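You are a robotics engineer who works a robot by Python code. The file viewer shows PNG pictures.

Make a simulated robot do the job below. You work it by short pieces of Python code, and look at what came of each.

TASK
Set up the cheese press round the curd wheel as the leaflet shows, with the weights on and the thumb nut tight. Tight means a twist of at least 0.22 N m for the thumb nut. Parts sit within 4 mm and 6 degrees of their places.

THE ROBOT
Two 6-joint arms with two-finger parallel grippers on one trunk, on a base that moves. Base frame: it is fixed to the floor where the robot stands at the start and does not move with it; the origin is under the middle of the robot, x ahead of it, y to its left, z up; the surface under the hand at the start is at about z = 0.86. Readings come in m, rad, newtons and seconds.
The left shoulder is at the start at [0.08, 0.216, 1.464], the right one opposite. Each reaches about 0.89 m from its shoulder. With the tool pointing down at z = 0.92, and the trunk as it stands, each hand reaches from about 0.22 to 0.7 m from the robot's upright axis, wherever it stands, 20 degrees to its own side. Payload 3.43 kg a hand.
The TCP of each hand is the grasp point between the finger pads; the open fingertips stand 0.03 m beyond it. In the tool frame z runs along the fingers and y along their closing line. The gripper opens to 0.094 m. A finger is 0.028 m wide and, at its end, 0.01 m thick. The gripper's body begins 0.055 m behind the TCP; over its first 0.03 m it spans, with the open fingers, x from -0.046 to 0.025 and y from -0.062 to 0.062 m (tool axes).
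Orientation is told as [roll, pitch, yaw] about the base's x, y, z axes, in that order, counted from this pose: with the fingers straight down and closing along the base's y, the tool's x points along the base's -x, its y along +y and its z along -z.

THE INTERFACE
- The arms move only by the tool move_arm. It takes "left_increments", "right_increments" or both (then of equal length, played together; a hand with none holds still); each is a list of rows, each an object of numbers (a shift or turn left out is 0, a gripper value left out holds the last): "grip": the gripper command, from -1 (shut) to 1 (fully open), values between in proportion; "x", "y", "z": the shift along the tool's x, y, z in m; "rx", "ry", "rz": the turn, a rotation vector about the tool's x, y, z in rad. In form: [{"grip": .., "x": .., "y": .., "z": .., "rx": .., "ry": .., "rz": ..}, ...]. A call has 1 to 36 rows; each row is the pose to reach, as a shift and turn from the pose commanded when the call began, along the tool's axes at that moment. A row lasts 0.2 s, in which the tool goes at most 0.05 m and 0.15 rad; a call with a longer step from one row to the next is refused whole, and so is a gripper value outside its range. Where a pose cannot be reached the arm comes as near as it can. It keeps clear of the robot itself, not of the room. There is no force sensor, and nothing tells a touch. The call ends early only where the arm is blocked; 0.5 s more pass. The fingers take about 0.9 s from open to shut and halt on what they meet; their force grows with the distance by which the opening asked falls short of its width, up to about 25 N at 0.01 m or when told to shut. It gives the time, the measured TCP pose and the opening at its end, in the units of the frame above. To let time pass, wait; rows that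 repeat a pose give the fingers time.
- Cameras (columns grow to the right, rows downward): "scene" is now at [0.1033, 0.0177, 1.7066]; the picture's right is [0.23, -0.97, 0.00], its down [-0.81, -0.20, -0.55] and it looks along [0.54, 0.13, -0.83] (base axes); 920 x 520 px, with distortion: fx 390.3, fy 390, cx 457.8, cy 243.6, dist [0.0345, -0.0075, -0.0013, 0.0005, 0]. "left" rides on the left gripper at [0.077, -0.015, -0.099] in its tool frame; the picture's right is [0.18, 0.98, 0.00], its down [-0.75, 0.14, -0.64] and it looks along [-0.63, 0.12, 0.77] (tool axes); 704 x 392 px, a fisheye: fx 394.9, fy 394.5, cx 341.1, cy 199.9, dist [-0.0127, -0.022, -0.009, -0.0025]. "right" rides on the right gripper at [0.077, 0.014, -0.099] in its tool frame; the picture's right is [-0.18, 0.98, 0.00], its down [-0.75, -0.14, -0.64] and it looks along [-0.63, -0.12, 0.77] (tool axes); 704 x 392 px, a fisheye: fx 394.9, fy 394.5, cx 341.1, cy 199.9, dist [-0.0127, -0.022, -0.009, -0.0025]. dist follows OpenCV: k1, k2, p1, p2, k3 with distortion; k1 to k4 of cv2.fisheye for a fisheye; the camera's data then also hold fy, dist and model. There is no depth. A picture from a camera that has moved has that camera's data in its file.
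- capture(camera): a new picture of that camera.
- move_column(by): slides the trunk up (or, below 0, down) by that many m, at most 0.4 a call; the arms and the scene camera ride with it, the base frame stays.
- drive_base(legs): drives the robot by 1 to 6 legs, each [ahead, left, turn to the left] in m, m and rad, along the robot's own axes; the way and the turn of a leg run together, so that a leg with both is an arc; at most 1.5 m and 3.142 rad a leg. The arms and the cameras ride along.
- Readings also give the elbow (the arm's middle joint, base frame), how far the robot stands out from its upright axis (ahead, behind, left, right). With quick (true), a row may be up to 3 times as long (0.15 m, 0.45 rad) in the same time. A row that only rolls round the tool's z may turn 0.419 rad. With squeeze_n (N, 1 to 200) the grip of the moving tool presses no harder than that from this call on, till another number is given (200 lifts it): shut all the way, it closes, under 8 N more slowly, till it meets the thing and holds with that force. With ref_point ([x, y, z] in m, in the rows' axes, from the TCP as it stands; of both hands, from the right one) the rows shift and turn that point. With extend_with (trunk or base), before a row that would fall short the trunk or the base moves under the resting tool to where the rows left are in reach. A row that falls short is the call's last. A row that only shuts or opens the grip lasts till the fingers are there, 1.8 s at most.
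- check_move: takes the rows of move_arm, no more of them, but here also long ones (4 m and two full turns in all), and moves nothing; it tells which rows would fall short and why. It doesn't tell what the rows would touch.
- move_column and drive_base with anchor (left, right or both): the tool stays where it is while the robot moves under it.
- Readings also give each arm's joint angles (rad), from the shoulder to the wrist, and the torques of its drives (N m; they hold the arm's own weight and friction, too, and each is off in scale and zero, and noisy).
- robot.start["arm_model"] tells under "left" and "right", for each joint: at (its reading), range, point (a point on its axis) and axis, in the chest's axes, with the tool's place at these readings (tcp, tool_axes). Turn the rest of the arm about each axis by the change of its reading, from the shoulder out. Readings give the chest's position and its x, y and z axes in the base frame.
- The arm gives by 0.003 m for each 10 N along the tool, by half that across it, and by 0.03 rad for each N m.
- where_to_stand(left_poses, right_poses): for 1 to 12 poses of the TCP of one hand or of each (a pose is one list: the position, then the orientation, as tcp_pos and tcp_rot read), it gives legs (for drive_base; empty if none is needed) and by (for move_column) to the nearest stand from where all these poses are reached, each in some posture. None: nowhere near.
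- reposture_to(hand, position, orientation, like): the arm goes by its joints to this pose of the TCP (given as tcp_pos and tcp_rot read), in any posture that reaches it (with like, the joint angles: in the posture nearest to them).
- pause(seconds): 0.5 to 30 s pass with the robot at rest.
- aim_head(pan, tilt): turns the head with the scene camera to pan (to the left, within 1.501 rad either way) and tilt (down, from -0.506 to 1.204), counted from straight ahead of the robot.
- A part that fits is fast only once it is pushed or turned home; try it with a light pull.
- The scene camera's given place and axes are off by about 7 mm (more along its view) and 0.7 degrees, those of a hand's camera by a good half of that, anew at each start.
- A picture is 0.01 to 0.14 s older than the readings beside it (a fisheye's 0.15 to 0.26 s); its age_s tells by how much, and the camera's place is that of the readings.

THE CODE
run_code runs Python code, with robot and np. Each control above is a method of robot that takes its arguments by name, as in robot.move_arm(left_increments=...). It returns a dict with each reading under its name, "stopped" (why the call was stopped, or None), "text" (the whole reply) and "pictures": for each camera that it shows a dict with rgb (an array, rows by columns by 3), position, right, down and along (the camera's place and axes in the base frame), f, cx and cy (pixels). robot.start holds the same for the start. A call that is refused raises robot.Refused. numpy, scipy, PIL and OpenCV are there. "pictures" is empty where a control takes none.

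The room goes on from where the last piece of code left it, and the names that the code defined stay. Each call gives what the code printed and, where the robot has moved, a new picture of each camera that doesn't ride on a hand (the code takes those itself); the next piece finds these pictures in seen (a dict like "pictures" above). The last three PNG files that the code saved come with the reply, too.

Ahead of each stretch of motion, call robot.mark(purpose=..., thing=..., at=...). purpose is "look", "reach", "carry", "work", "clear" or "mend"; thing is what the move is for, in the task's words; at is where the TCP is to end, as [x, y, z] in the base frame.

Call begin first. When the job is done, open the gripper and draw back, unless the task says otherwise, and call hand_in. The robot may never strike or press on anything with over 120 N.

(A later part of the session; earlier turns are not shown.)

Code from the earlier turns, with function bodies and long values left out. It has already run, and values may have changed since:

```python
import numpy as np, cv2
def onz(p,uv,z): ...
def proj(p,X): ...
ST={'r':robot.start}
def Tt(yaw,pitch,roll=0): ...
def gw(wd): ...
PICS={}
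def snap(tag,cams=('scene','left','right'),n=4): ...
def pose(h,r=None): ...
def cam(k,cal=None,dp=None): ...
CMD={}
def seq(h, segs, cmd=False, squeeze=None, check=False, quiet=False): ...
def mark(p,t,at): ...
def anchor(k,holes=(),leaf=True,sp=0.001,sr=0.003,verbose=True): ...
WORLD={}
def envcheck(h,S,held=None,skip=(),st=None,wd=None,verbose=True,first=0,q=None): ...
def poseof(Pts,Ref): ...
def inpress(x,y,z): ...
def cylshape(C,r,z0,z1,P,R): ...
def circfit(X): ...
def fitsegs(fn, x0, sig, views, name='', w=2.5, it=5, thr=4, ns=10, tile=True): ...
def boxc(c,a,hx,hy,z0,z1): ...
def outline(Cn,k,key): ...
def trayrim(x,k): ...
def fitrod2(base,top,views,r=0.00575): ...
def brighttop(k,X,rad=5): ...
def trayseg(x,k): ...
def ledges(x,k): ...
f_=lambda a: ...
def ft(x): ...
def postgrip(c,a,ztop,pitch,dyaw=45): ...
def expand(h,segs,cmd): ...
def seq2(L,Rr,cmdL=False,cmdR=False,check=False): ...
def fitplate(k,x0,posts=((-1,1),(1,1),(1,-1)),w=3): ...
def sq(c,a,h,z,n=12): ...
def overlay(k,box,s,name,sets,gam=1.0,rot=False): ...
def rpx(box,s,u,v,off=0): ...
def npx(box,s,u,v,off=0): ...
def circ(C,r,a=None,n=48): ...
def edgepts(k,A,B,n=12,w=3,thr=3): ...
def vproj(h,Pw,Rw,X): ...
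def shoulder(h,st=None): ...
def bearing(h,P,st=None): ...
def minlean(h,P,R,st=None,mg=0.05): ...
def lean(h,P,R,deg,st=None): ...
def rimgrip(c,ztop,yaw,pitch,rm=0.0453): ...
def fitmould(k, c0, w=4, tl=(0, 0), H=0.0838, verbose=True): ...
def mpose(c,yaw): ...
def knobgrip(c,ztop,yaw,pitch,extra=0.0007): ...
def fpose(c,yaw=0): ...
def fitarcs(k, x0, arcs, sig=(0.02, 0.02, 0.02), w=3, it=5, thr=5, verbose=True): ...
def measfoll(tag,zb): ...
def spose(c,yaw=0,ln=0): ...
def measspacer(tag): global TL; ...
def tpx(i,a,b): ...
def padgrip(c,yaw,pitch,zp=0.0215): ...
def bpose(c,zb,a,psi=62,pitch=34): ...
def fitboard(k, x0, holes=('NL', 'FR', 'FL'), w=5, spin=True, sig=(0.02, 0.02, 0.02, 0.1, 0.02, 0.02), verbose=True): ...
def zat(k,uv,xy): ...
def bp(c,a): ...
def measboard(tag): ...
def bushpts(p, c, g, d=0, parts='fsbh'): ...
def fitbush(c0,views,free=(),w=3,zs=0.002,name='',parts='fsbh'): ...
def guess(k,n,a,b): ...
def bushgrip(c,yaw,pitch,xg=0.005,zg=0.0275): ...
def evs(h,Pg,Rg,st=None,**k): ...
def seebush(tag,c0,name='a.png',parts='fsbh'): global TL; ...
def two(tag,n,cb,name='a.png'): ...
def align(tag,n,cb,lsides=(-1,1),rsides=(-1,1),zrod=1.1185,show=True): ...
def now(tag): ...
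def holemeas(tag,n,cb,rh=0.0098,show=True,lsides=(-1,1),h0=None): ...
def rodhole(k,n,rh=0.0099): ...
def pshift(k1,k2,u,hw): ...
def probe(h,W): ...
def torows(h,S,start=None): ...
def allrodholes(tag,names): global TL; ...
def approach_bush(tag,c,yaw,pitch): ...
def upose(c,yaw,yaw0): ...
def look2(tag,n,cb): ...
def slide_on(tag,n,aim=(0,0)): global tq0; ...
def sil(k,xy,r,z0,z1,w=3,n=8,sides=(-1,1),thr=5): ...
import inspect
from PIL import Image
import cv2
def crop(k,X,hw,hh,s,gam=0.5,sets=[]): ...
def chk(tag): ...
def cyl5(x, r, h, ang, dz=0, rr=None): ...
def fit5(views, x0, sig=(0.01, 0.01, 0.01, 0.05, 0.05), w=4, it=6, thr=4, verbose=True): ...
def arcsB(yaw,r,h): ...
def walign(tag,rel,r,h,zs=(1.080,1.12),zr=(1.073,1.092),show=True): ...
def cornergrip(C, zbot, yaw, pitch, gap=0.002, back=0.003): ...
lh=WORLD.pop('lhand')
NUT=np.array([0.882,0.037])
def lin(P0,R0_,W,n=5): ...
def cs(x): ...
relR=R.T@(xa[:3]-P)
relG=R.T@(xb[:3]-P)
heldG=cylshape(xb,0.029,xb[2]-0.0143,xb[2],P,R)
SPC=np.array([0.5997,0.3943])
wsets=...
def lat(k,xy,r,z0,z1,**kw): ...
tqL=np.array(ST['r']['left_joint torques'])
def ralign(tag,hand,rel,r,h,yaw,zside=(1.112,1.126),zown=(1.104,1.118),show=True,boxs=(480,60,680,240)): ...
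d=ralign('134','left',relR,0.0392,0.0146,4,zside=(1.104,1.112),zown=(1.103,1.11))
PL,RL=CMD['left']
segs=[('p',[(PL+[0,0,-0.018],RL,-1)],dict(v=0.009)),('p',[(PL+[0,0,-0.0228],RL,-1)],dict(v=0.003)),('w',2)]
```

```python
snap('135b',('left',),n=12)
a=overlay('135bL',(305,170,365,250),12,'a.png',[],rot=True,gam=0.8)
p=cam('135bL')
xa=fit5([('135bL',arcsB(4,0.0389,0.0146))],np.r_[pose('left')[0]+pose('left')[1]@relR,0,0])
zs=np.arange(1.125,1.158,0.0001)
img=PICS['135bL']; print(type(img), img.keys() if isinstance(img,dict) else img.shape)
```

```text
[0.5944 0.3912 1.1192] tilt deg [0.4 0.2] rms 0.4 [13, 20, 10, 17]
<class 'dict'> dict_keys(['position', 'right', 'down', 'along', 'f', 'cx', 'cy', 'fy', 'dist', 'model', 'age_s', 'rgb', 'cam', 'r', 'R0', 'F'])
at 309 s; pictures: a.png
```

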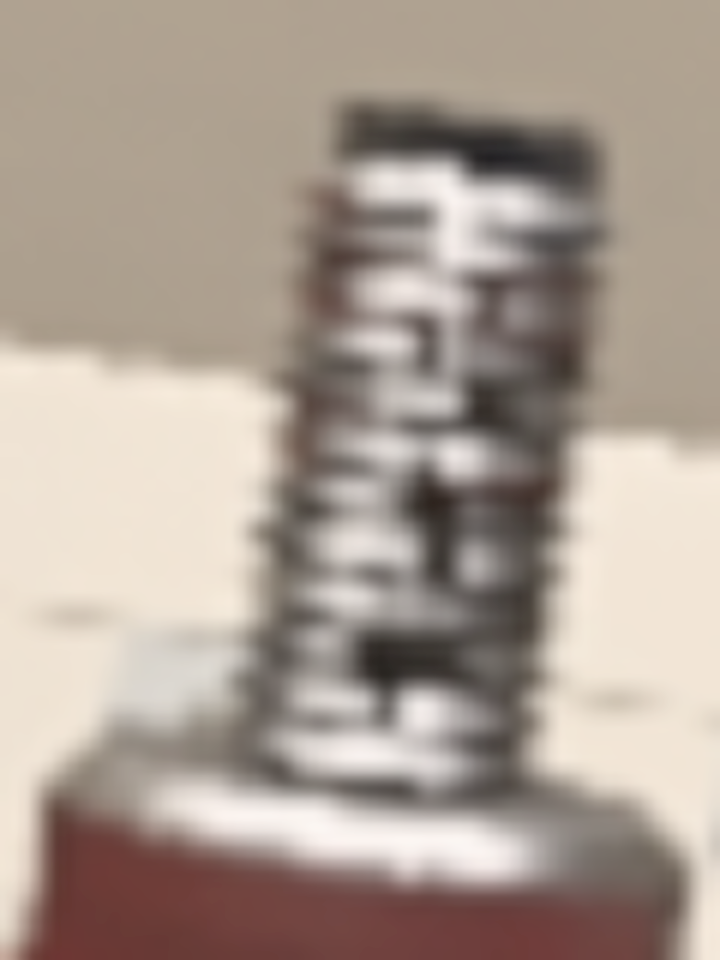

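```python
WORLD['red']=('c',(0.5997,0.394,1.1165,0.039,1.101))
for xy,yaw,pitch in (((0.45,0.49),-38,45),((0.445,0.475),-33,45),((0.44,0.46),-28,46),((0.43,0.50),-36,46),((0.44,0.48),-25,46),((0.43,0.47),-20,48)):
    Pw=np.r_[xy,1.14]; Rw=Tt(yaw,pitch); c=Pw+Rw@np.array([0.077,-0.015,-0.099]); d=np.r_[SPC,1.15]-c; b=np.degrees(np.arctan2(d[1],d[0]))
    print(xy,yaw,pitch,evs('left',Pw,Rw,wd=0.094),evs('left',Pw,Rw,wd=0.094,st=(0.116,0.009,0.479,1.505)),'bear %.0f rel %.0f dist %.2f cz %.3f'%(b,b-yaw-7,np.linalg.norm(d),c[2]))
RpG=Tt(45,35); PtG=np.r_[SPC,1.163+0.0143]-RpG@relG; print(PtG,evs('right',PtG,RpG,wd=0.056,held=heldG))
print(ST['r']["right joints allow a turn about the tool's z of"], np.round(ST['r']['right_joint angles'],2)); print([ (j['range']) for j in robot.start['arm_model']['right']['joints']] if 'joints' in robot.start['arm_model']['right'] else robot.start['arm_model']['right'])
```

```text
(0.45, 0.49) -38 45 !0.00/34(J2 0.30,y26,J4 2.11) 0.06/34(J2 0.25,y26,J4 1.82) bear -32 rel -1 dist 0.30 cz 1.156
(0.445, 0.475) -33 45 !0.00/33(J2 0.24,y25,J4 2.20) 0.11/33(J2 0.18,y25,J4 1.92) bear -27 rel -1 dist 0.30 cz 1.156
(0.44, 0.46) -28 46 !0.00/34(J2 0.17,y24,J4 2.29) 0.17/34(J2 0.11,y25,J4 2.01) bear -22 rel -1 dist 0.30 cz 1.153
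(0.43, 0.5) -36 46 !0.00/57(J2 0.27,y29,J4 2.13) 0.05/57(J2 0.23,y30,J4 1.85) bear -31 rel -2 dist 0.33 cz 1.153
(0.44, 0.48) -25 46 !0.00/46(J2 0.19,y26,J4 2.26) 0.19/46(J2 0.13,y26,J4 1.98) bear -24 rel -6 dist 0.31 cz 1.153
(0.43, 0.47) -20 48 0.04/54(J2 0.11,y26,J4 2.34) 0.26/54(J2 0.05,y27,J4 2.06) bear -20 rel -7 dist 0.31 cz 1.149
[0.5946 0.3894 1.1981] 0.12/25(J2 0.62,y36,J4 1.86)
Traceback (most recent call last):
  File "code262", line 6, in <module>
    print(ST['r']["right joints allow a turn about the tool's z of"], np.round(ST['r']['right_joint angles'],2)); print([ (j['range']) for j in robot.start['arm_model']['right']['joints']] if 'joints' in robot.start['arm_model']['right'] else robot.start['arm_model']['right'])
          ~~~~~~~^^^^^^^^^^^^^^^^^^^^^^^^^^^^^^^^^^^^^^^^^^^^^^^^^^^
KeyError: "right joints allow a turn about the tool's z of"
at 309 s; pictures: none, as the robot has not moved
```

```python
for xy,yaw,pitch in (((0.44,0.53),-6,50),((0.455,0.55),-8,50),((0.46,0.56),-10,50),((0.47,0.57),-14,52)):
    Pw=np.r_[xy,1.15]; Rw=Tt(yaw,pitch); c=Pw+Rw@np.array([0.077,-0.015,-0.099]); d=np.r_[SPC,1.15]-c; b=np.degrees(np.arctan2(d[1],d[0]))
    print(xy,yaw,pitch,evs('left',Pw,Rw,wd=0.02),evs('left',Pw,Rw,wd=0.02,st=(0.116,0.009,0.479,1.505)),'bear %.0f rel %.0f dist %.2f cz %.3f'%(b,b-yaw-7,np.linalg.norm(d),c[2]))
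print([k for k in ST['r'] if 'allow' in k],[ST['r'][k] for k in ST['r'] if 'allow' in k], np.round(ST['r']['right_joint angles'],2))
am=robot.start['arm_model']['right']; print(am.keys() if isinstance(am,dict) else am)
try: print([j['range'] for j in am['joints']])
except Exception as e: print(e)
```

```text
(0.44, 0.53) -6 50 0.15/63(J2 0.16,y29,J4 2.29) 0.39/63(J2 0.11,y30,J4 2.01) bear -25 rel -26 dist 0.32 cz 1.155
(0.455, 0.55) -8 50 0.16/63(J2 0.23,y29,J4 2.19) 0.39/63(J2 0.18,y30,J4 1.91) bear -30 rel -29 dist 0.31 cz 1.155
(0.46, 0.56) -10 50 0.15/67(J2 0.27,y30,J4 2.14) 0.37/67(J2 0.22,y30,J4 1.85) bear -33 rel -30 dist 0.32 cz 1.155
(0.47, 0.57) -14 52 0.16/70(J2 0.31,y31,J4 2.05) 0.37/70(J2 0.28,y31,J4 1.76) bear -37 rel -30 dist 0.32 cz 1.150
["left joints allow a turn about the tool's z of"] [[2.793, -3.142]] [-0.09  0.39  0.    2.15  0.34 -1.89 -0.3 ]
dict_keys(['at', 'range', 'point', 'axis', 'slides', 'tcp', 'tool_axes'])
'joints'
at 309 s; pictures: none, as the robot has not moved
```

```python
print(np.round(am['range'],2))
PL,RL=CMD['left']; PR,RR=CMD['right']
PsL,RsL=np.array([0.455,0.55,1.15]),Tt(-8,50)
segL=[('p',[(PL+[-0.008,0,0.018],RL,1.0),(np.array([0.52,0.40,1.168]),Tt(3,48),1.0),(np.array([0.47,0.47,1.168]),Tt(-3,51),0.3),(PsL,RsL,gw(0.02))],dict(v=0.035,wv=0.1,blend=0.03)),('w',2)]
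segR=[('w',4),('p',[(np.array([0.645,0.29,1.20]),Tt(54,38),-1),(PtG,RpG,-1)],dict(v=0.03,wv=0.1,blend=0.04)),('w',3)]
SL=seq('left',segL,cmd=True,check=True); envcheck('left',SL,wd=0.094)
SR=seq('right',segR,cmd=True,check=True); envcheck('right',SR,held=heldG,wd=0.056)
for i in range(max(len(SL),len(SR))):
    a=SL[min(i,len(SL)-1)][0]; b=SR[min(i,len(SR)-1)][0]; print(i,np.round(a,3),np.round(b,3),round(np.linalg.norm(a-b),3))
```

```text
[[-1.87  1.87]
 [-1.15  2.16]
 [ 0.    0.  ]
 [ 0.03  2.57]
 [-2.86  2.86]
 [-2.01  2.01]
 [-3.    3.  ]]
11 rows: every row is in reach
clearance 9 22 18 21 38 59 48 48 51 51 51 min 9.4 ('red:fing/held', 0)
16 rows: every row is in reach
clearance 61 61 61 61 51 38 39 44 45 25 10 17 25 25 25 25 min 9.8 ('stud:fing/held', 10)
0 [0.578 0.392 1.148] [0.69 0.21 1.17] 0.215
1 [0.549 0.396 1.16 ] [0.69 0.21 1.17] 0.233
2 [0.521 0.406 1.166] [0.69 0.21 1.17] 0.259
3 [0.499 0.429 1.168] [0.69 0.21 1.17] 0.29
4 [0.482 0.454 1.168] [0.683 0.222 1.175] 0.308
5 [0.469 0.483 1.165] [0.671 0.244 1.183] 0.313
6 [0.462 0.512 1.158] [0.658 0.266 1.191] 0.317
7 [0.457 0.538 1.153] [0.646 0.289 1.196] 0.315
8 [0.455 0.55  1.15 ] [0.634 0.312 1.199] 0.301
9 [0.455 0.55  1.15 ] [0.622 0.336 1.199] 0.276
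10 [0.455 0.55  1.15 ] [0.61  0.36  1.199] 0.25
11 [0.455 0.55  1.15 ] [0.599 0.38  1.198] 0.228
12 [0.455 0.55  1.15 ] [0.595 0.389 1.198] 0.218
13 [0.455 0.55  1.15 ] [0.595 0.389 1.198] 0.218
14 [0.455 0.55  1.15 ] [0.595 0.389 1.198] 0.218
15 [0.455 0.55  1.15 ] [0.595 0.389 1.198] 0.218
at 309 s; pictures: scene
```

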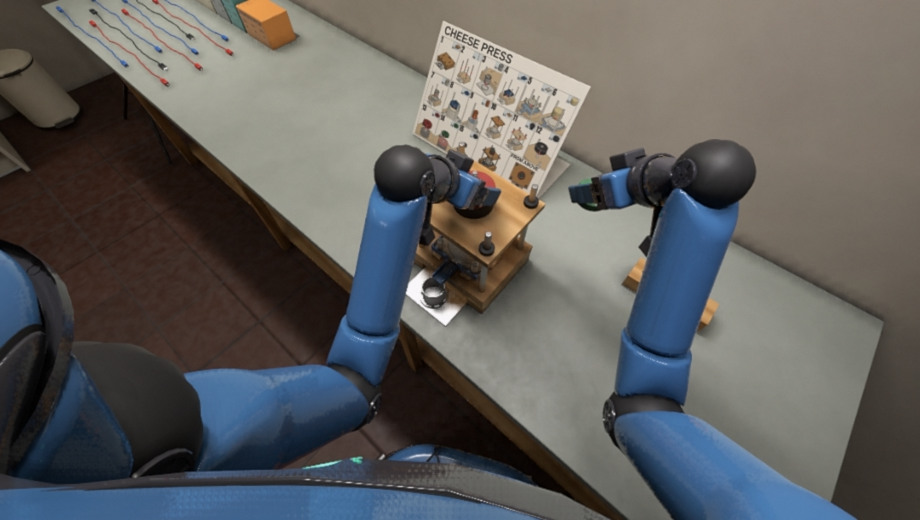

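```python
mark('clear','500 g weight',PsL)
seq('left',[('g',1.0)],cmd=True)
mark('carry','250 g weight',[0.5946,0.3894,1.151])
seq2(segL,segR,cmdL=True,cmdR=True)
d=ralign('136','right',relG,0.0290,0.0143,45,zside=(1.119,1.128),zown=(1.119,1.127),boxs=(60,70,260,250))
```

```text
left 1 rows t 309.6 at [0.5837 0.3896 1.135 ] err mm [-3.  -2.2  1.4] rot mrad [ 1.2  3.2 -4.3] w 0.0938 tq [-0.07, 11.95, 0.27, 6.63, 0.08, 0.76, 0.02] chest z 1.4118
left 16 rows t 312.9 at [0.4543 0.5483 1.15  ] err mm [-0.7 -1.7  0. ] rot mrad [-1.1 -5.9 -4.1] w 0.0199 tq [0.37, 11.46, 0.36, 5.96, 0.56, 0.72, 0.0]
right 16 rows t 312.9 at [0.5965 0.3904 1.2   ] err mm [1.9 1.  2. ] rot mrad [0.5 0.9 0.7] w 0.056 tq [0.2, 18.39, -0.31, 6.51, -0.2, 0.94, -0.06]
[0.6023 0.3959 1.1788] tilt deg [ 0.5 -0.5] rms 0.29 [19, 17, 23, 26]
side: spindle -0.36/19.5 weight w 57.7 off 1.30 | own: spindle -0.19/19.2 off -0.18
weight - spindle [1.26 0.78]
at 313 s; pictures: scene, a.png, b.png
```

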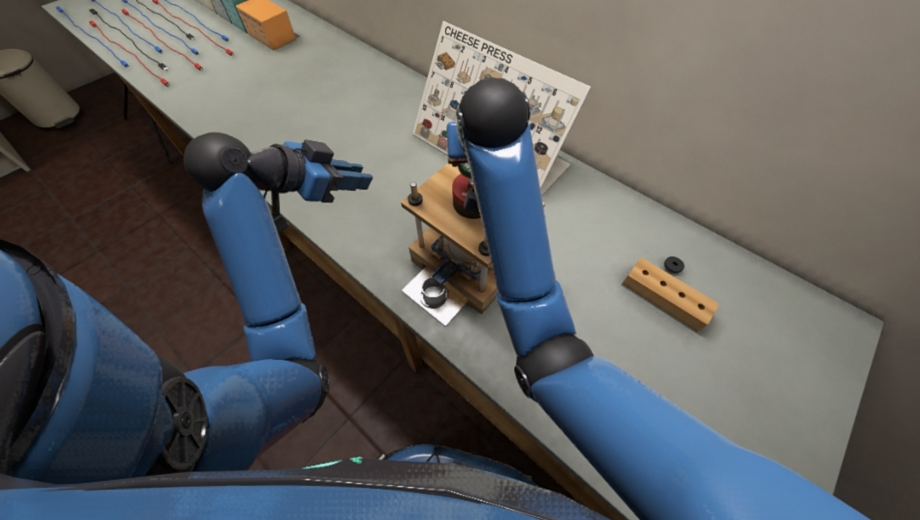

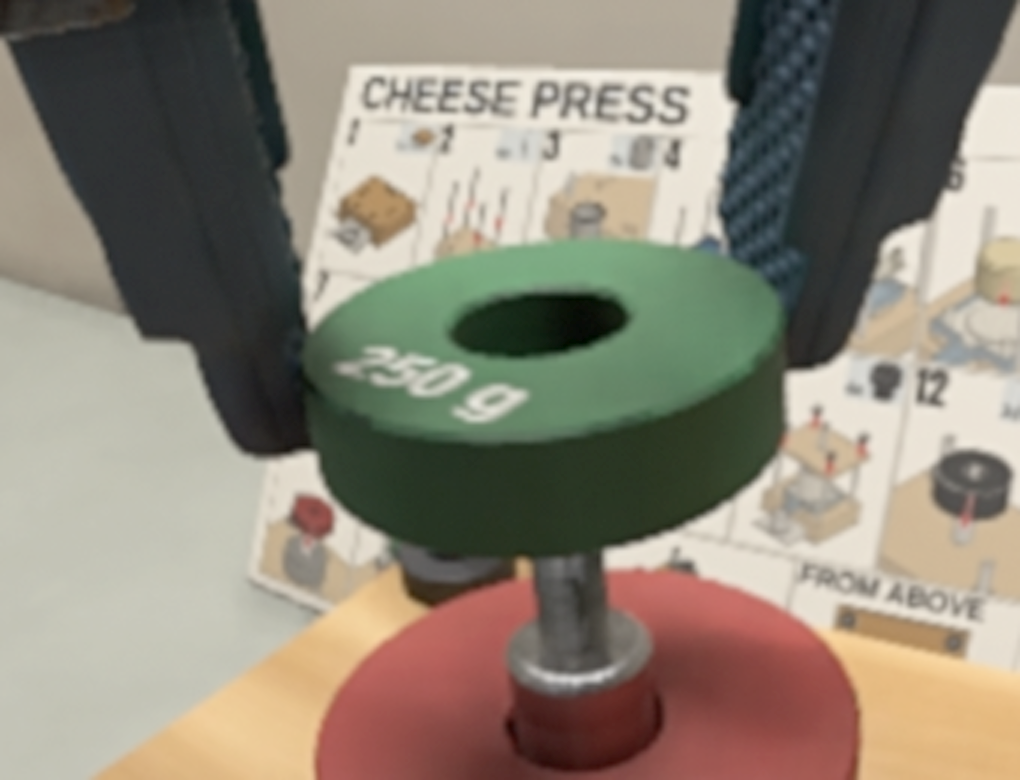

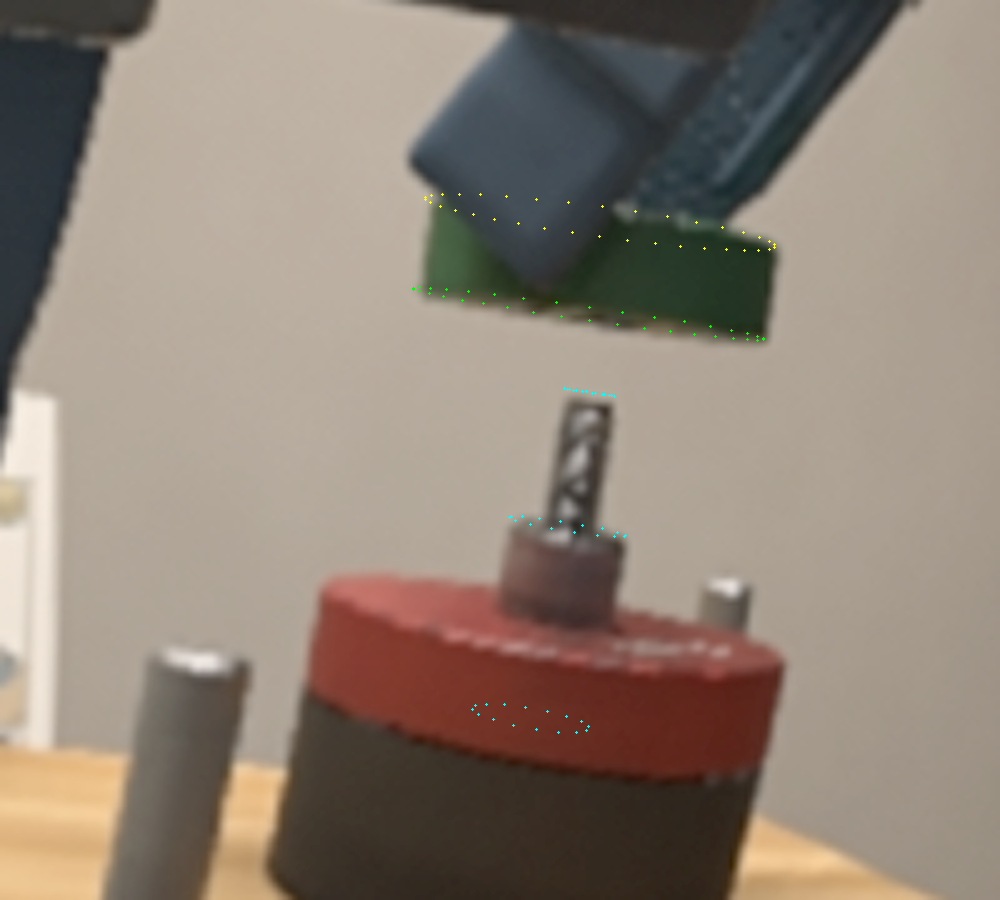

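```python
WORLD['lhand']=lh
PR,RR=CMD['right']
d=np.array([-0.0003,-0.0002,0])
seq('right',[('p',[(PR+d+[0,0,-0.009],RR,-1),(PR+d+[0,0,-0.026],RR,-1)],dict(v=0.009)),('w',2)],cmd=True)
tq0=np.array(ST['r']['right_joint torques'])
d=ralign('137','right',relG,0.0290,0.0143,45,zside=(1.119,1.128),zown=(1.1175,1.121),boxs=(60,70,260,250))
```

```text
right 7 rows t 314.5 at [0.5955 0.3895 1.1733] err mm [1.2 0.3 1.2] rot mrad [-0.5  1.1  1.1] w 0.056 tq [-0.51, 18.06, -0.31, 7.03, -0.26, 1.04, 0.02] chest z 1.4118
[0.6011 0.3948 1.1521] tilt deg [ 0.4 -0.4] rms 0.24 [20, 19, 12, 27]
side: spindle -0.41/19.5 weight w 57.7 off 0.87 | own: spindle nan/nan off nan
weight - spindle [nan nan]
at 314 s; pictures: scene, a.png, b.png
```

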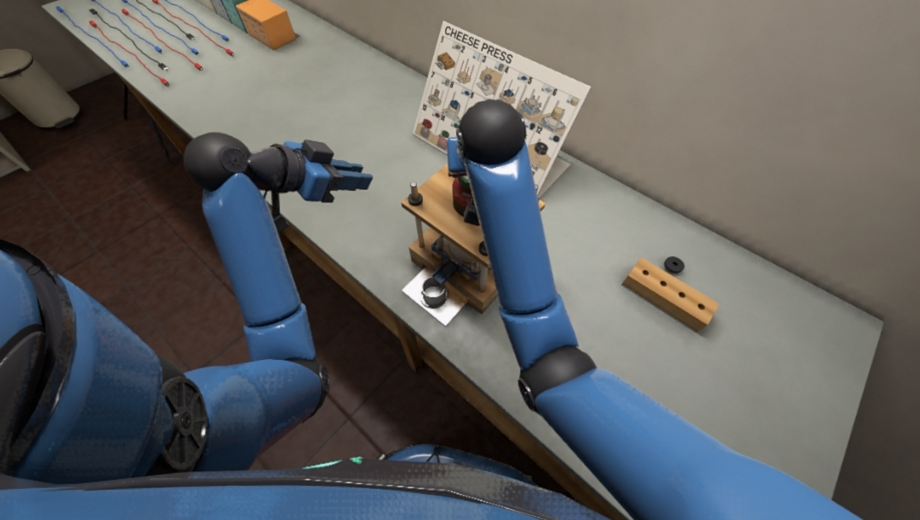

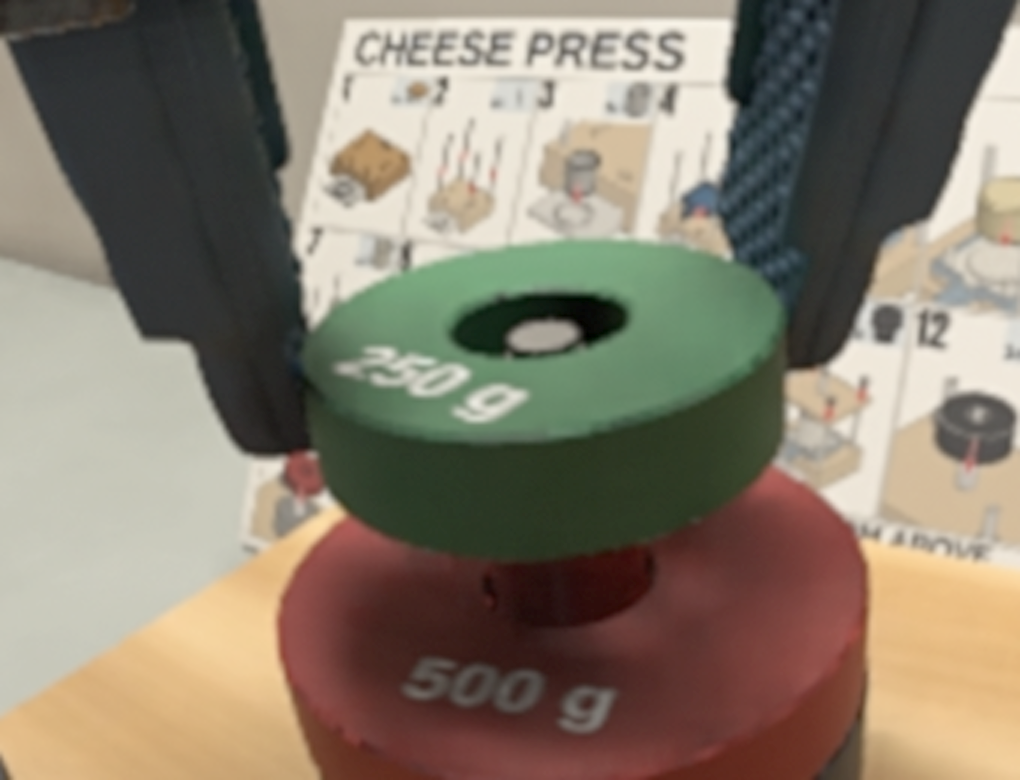

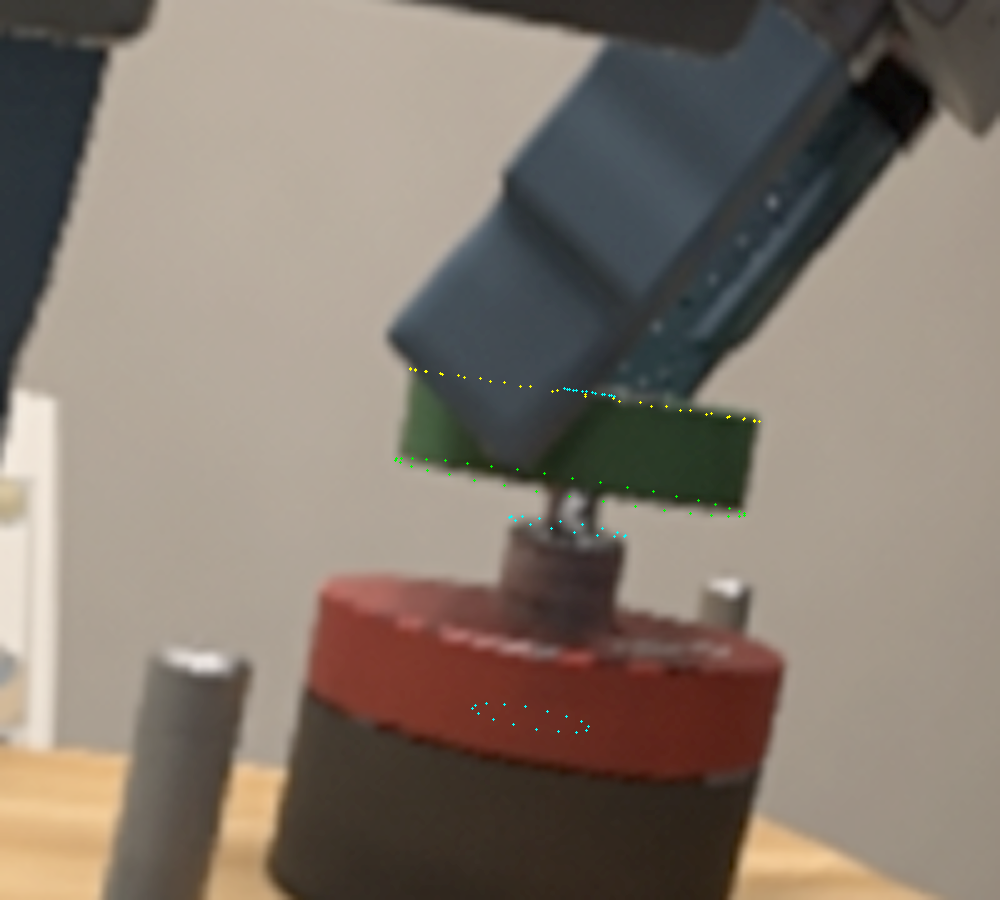

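```python
PR,RR=CMD['right']
d=np.array([-0.0004,-0.0007,0])
seq('right',[('p',[(PR+d+[0,0,-0.004],RR,-1),(PR+d+[0,0,-0.017],RR,-1)],dict(v=0.005)),('p',[(PR+d+[0,0,-0.0215],RR,-1)],dict(v=0.003)),('w',2)],cmd=True)
print(np.round(np.array(ST['r']['right_joint torques'])-tq0,2))
snap('138',('left','right'))
overlay('138R',(180,0,520,260),3,'a.png',[],rot=True,gam=0.7); overlay('138L',(60,70,260,250),5,'b.png',[],rot=True,gam=0.7);
```

```text
right 10 rows t 316.5 at [0.5946 0.3891 1.153 ] err mm [0.7 0.6 2.4] rot mrad [-1.1 -0.   0.2] w 0.056 tq [0.1, 16.84, -0.42, 6.64, -0.17, 0.69, -0.01] chest z 1.4118
[ 0.61 -1.22 -0.11 -0.39  0.09 -0.35 -0.03]
at 317 s; pictures: scene, a.png, b.png
```

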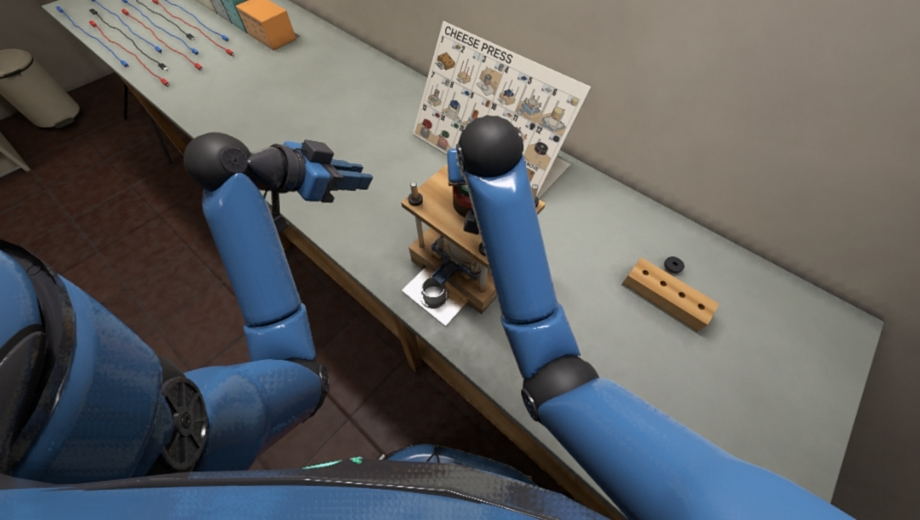

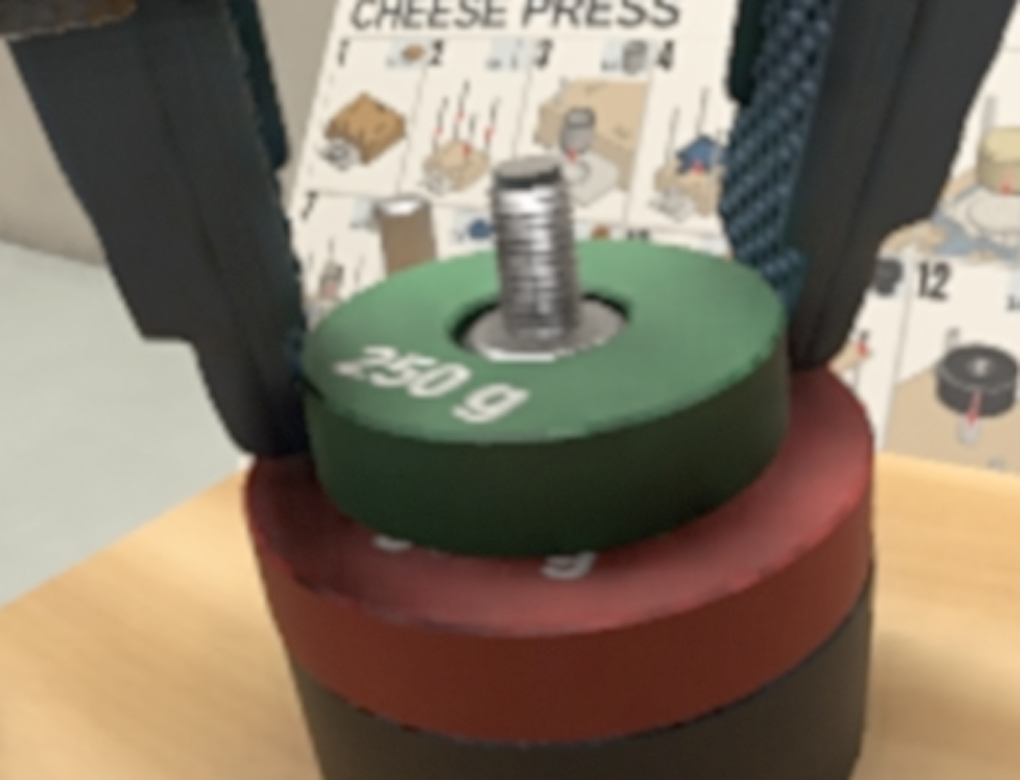

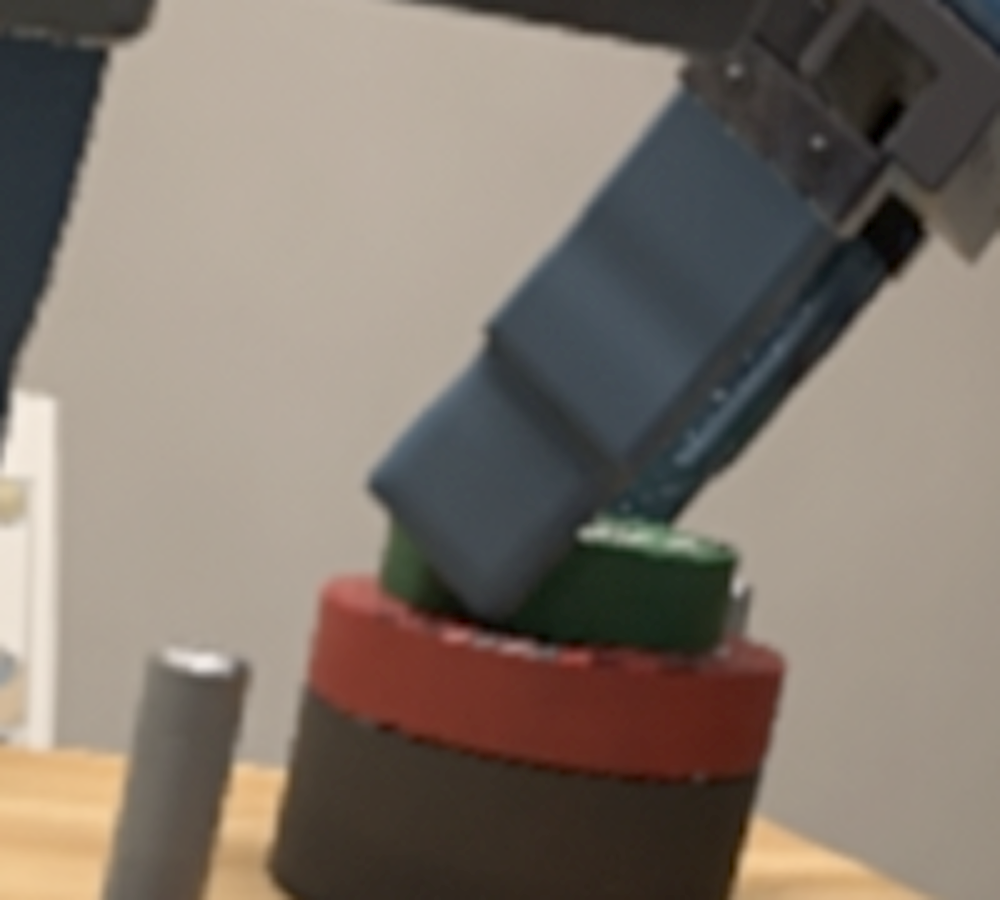

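```python
snap('139',('scene','right'),n=12)
a=overlay('139R',(320,150,370,220),12,None,[],rot=True,gam=0.8)
u=np.round(proj(cam('139S'),np.r_[NUT,0.87])).astype(int)
b=overlay('139S',(u[0]-25,u[1]-21,u[0]+25,u[1]+21),20,None,[(circ((NUT[0],NUT[1],0.872),0.02,n=24),(255,0,0))],gam=0.5)
print(a.shape,b.shape); Image.fromarray(np.hstack([a,b[:a.shape[0]]])).save('a.png')
WORLD['green']=('c',(0.5997,0.394,1.1315,0.029,1.116))
PR,RR=CMD['right']; f45=np.array([0.7071,0.7071,0])
PhN=np.r_[NUT,0.935]; RN=Tt(5,0)
segs=[('g',gw(0.075)),('p',[(PR+[0,0,0.018]-0.004*f45,RR,gw(0.075)),(PR+[0,0,0.04]-0.04*f45,Tt(45,38),gw(0.075)),(np.array([0.62,0.24,1.19]),Tt(38,41),gw(0.07)),(np.array([0.76,0.12,1.12]),Tt(22,28),gw(0.065)),(np.array([0.865,0.045,1.0]),Tt(8,5),gw(0.065)),(PhN,RN,gw(0.065))],dict(v=0.04,wv=0.11,blend=0.04)),('w',2)]
S=seq('right',segs,cmd=True,check=True); envcheck('right',S,first=1,skip=('lhand',))
```

```text
(840, 600, 3) (840, 1000, 3)
20 rows: every row is in reach
clearance 2 12 31 36 52 69 58 63 88 111 135 158 136 109 83 55 36 32 32 32 min 8.9 ('green:fing/held', 1)
at 317 s; pictures: scene, a.png
```

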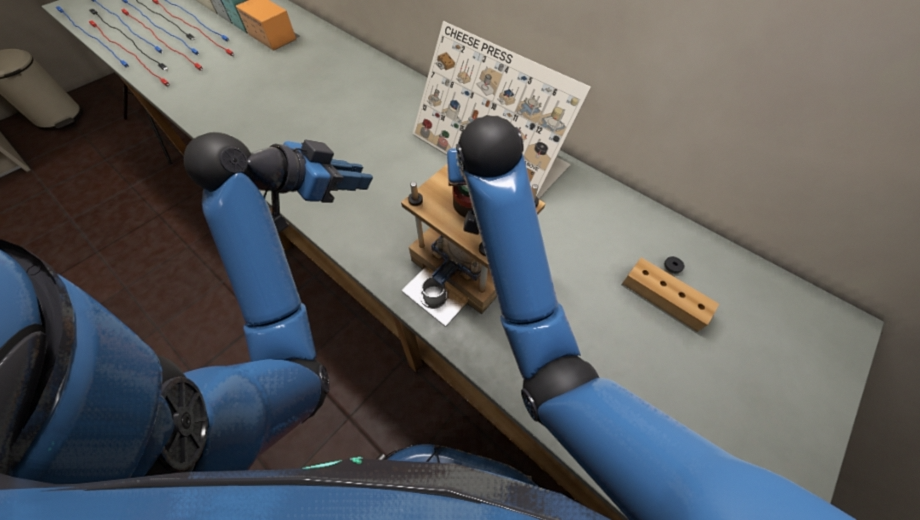

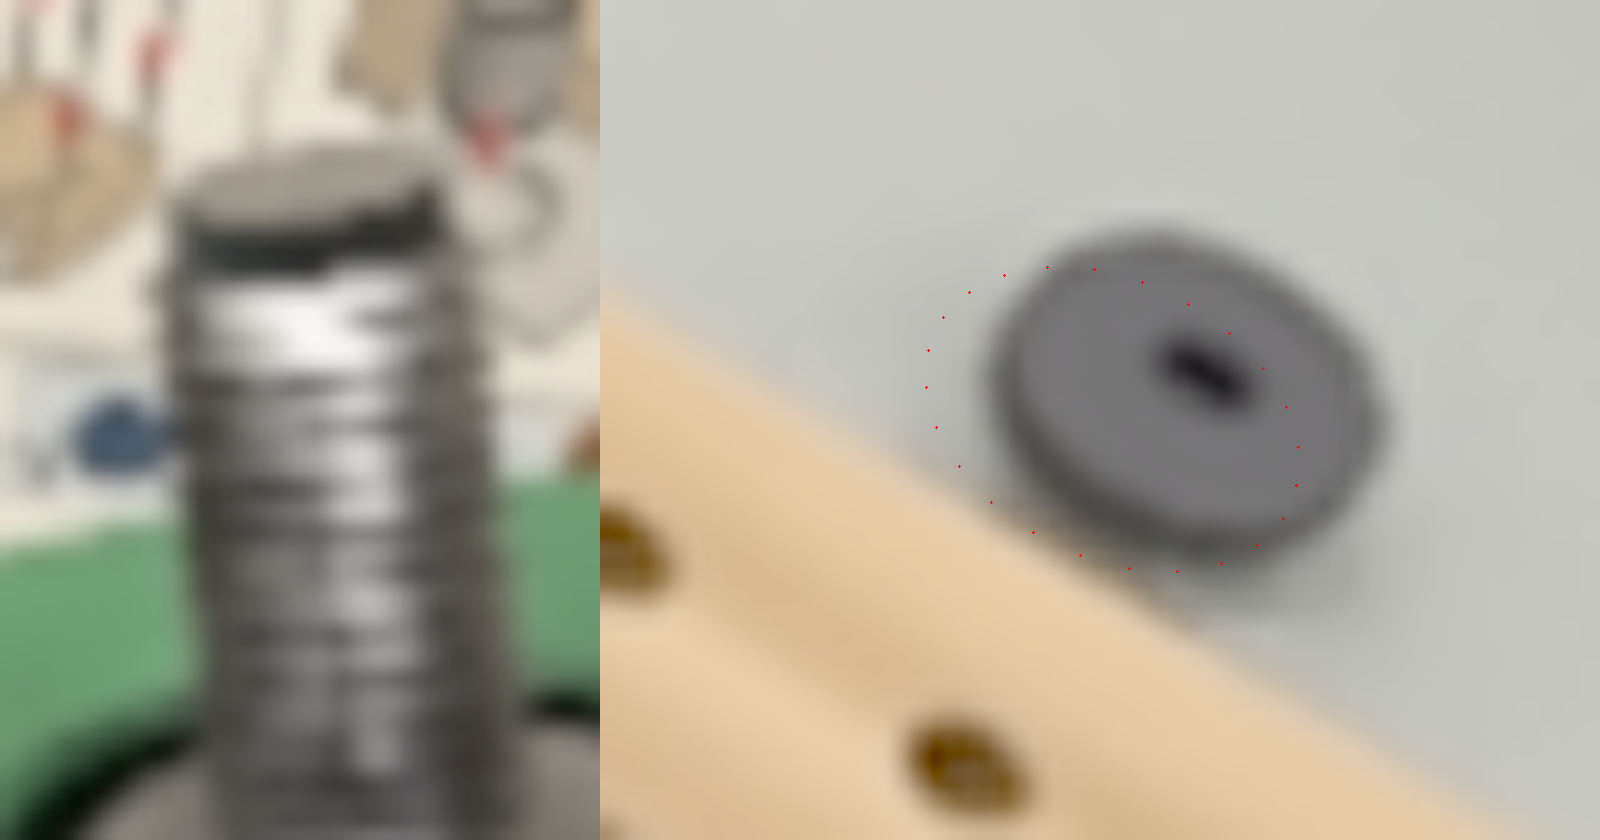

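```python
from scipy.ndimage import map_coordinates
def unwrap(k,xy,name,z0=1.134,z1=1.149):
    p=cam(k); s,l,w=lat(k,xy,0.0045,1.140,1.148,thr=2); xy=xy+s*(l if np.isfinite(l) else 0); print(k,'stud w',w,'off',l)
    g=np.asarray(PICS[k].get('F',PICS[k]['rgb']),float); g=g.mean(2) if g.ndim==3 else g
    b=np.arctan2(*(p['position'][:2]-xy)[::-1]); th=np.radians(np.arange(-70,71,5)); zs=np.arange(z0,z1,0.00005)
    X=np.array([[xy[0]+0.0044*np.cos(b+t),xy[1]+0.0044*np.sin(b+t),z] for z in zs for t in th]); uv=proj(p,X)
    U=map_coordinates(g,[uv[:,1],uv[:,0]],order=3).reshape(len(zs),len(th))
    from scipy.ndimage import gaussian_filter1d
    Hh=U-gaussian_filter1d(U,20,axis=0); win=np.hanning(len(zs))[:,None]
    ps=np.arange(0.0009,0.0035,0.00002); A=np.array([(Hh*win*np.exp(-2j*np.pi*zs[:,None]/q)).sum(0) for q in ps]); i=np.argmax((abs(A)**2).sum(1))
    print('pitch',ps[i],'phase',np.round(np.degrees(np.unwrap(np.angle(A[i]))))[::2]); print('amp',np.round(abs(A[i]))[::2])
    return cv2.resize(np.clip(128+Hh[::-1]*2,0,255).astype(np.uint8),(int(len(th)*0.384/0.05*2.5),int(len(zs)*2.5)),interpolation=cv2.INTER_CUBIC)
a=unwrap('139R',np.array([0.6002,0.3945]),''); b=unwrap('135bL',np.array([0.598,0.3915]),'')
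Image.fromarray(np.hstack([a,b])).save('a.png')
```

```text
139R stud w 0.009359981099917689 off -0.0005676722717318922
pitch 0.0009 phase [0. 0. 0. 0. 0. 0. 0. 0. 0. 0. 0. 0. 0. 0. 0.]
amp [0. 0. 0. 0. 0. 0. 0. 0. 0. 0. 0. 0. 0. 0. 0.]
135bL stud w 0.00872314854836568 off 0.0003904700554937298
pitch 0.0009 phase [0. 0. 0. 0. 0. 0. 0. 0. 0. 0. 0. 0. 0. 0. 0.]
amp [0. 0. 0. 0. 0. 0. 0. 0. 0. 0. 0. 0. 0. 0. 0.]
at 317 s; pictures: a.png
```

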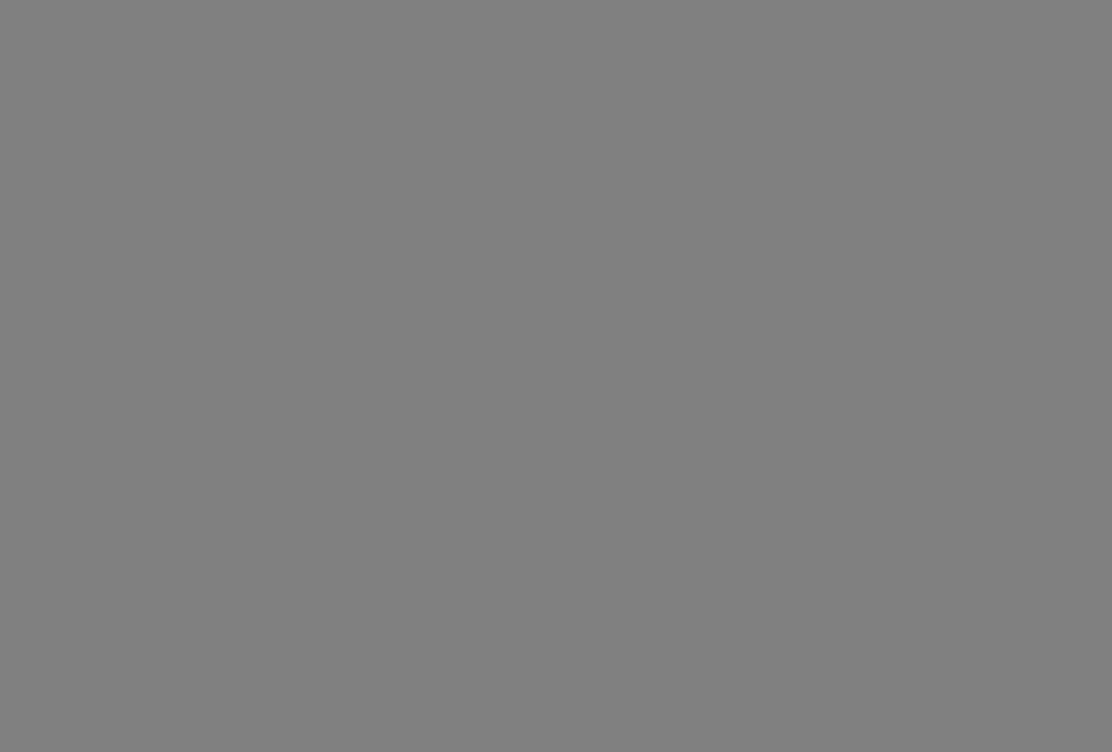

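```python
print(type(PICS['139R']['F']),np.shape(PICS['139R']['F']),PICS['139R']['rgb'].dtype,PICS['139R']['rgb'].shape)
for k in ('139R','135bL'): PICS[k]['G_']=np.asarray(PICS[k]['rgb'],float)
src=inspect.getsource(unwrap).replace("PICS[k].get('F',PICS[k]['rgb'])","PICS[k]['rgb']"); exec(src)
a=unwrap('139R',np.array([0.6002,0.3945]),''); b=unwrap('135bL',np.array([0.598,0.3915]),'')
Image.fromarray(np.hstack([a,b])).save('a.png')
```

```text
<class 'list'> (3, 392, 704) uint8 (392, 704, 3)
139R stud w 0.009359981099917689 off -0.0005676722717318922
pitch 0.0015200000000000016 phase [-169. -226. -268. -297. -319. -328. -333. -333. -324. -307. -288. -282. -258. -207. -156.]
amp [ 217.  167.  230.  381.  470.  523.  715.  996. 1090.  860.  453.  246.  146.  151.  203.]
135bL stud w 0.00872314854836568 off 0.0003904700554937298
pitch 0.0023800000000000036 phase [-155. -101.  -81. -114. -125.  -80.  -57.  -46.  -84.  -89.  -49.  -36.  -24.  -21.  -69.]
amp [ 443.  173.  192.  210.  387. 1143. 2236. 1744. 2252. 2029. 1131.  807.  542.  316.  182.]
at 317 s; pictures: a.png
```

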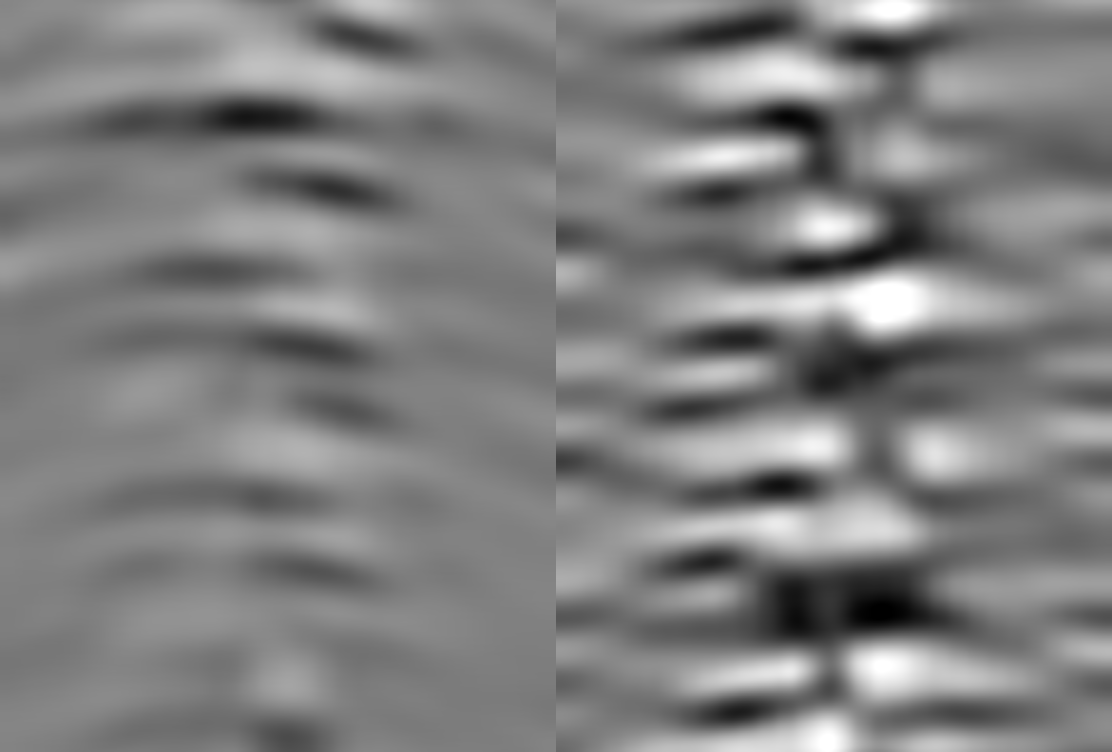

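```python
uvn=np.array([u[0]-25+(1195-600)/20-0.5,u[1]-21+372/20-0.5]); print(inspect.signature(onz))
try: print(onz(cam('139S'),uvn,0.871))
except Exception as e: print(e)
NUT=np.array([0.885,0.034])
PhN=np.r_[NUT,0.935]
segs=[('p',[(PR+[0,0,0.018]-0.004*f45,RR,gw(0.075)),(PR+[0,0,0.04]-0.04*f45,Tt(45,38),gw(0.075)),(np.array([0.62,0.24,1.19]),Tt(38,41),gw(0.07)),(np.array([0.76,0.12,1.12]),Tt(22,28),gw(0.065)),(np.array([0.867,0.043,1.0]),Tt(8,5),gw(0.065)),(PhN,RN,gw(0.065))],dict(v=0.04,wv=0.11,blend=0.04)),('w',2)]
mark('clear','250 g weight',PR+[0,0,0.04]-0.04*f45)
seq('right',[('g',gw(0.075))],cmd=True)
mark('reach','thumb nut',np.r_[NUT,0.892])
seq('right',segs,cmd=True)
snap('140')
overlay('140R',(200,0,500,260),4,'a.png',[(circ((NUT[0],NUT[1],0.871),0.02,n=24),(255,0,0))],rot=True,gam=0.5); overlay('140L',(20,20,260,250),4,'b.png',[],rot=True,gam=0.7);
```

```text
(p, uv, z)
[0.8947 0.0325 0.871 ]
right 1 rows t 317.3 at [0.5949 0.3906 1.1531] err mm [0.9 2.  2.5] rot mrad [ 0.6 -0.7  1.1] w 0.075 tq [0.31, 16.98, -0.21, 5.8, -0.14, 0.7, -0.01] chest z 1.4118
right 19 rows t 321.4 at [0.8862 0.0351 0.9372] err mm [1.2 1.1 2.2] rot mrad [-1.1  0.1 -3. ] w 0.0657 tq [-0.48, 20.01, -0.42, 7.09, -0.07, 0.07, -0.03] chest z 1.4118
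at 321 s; pictures: scene, a.png, b.png
```

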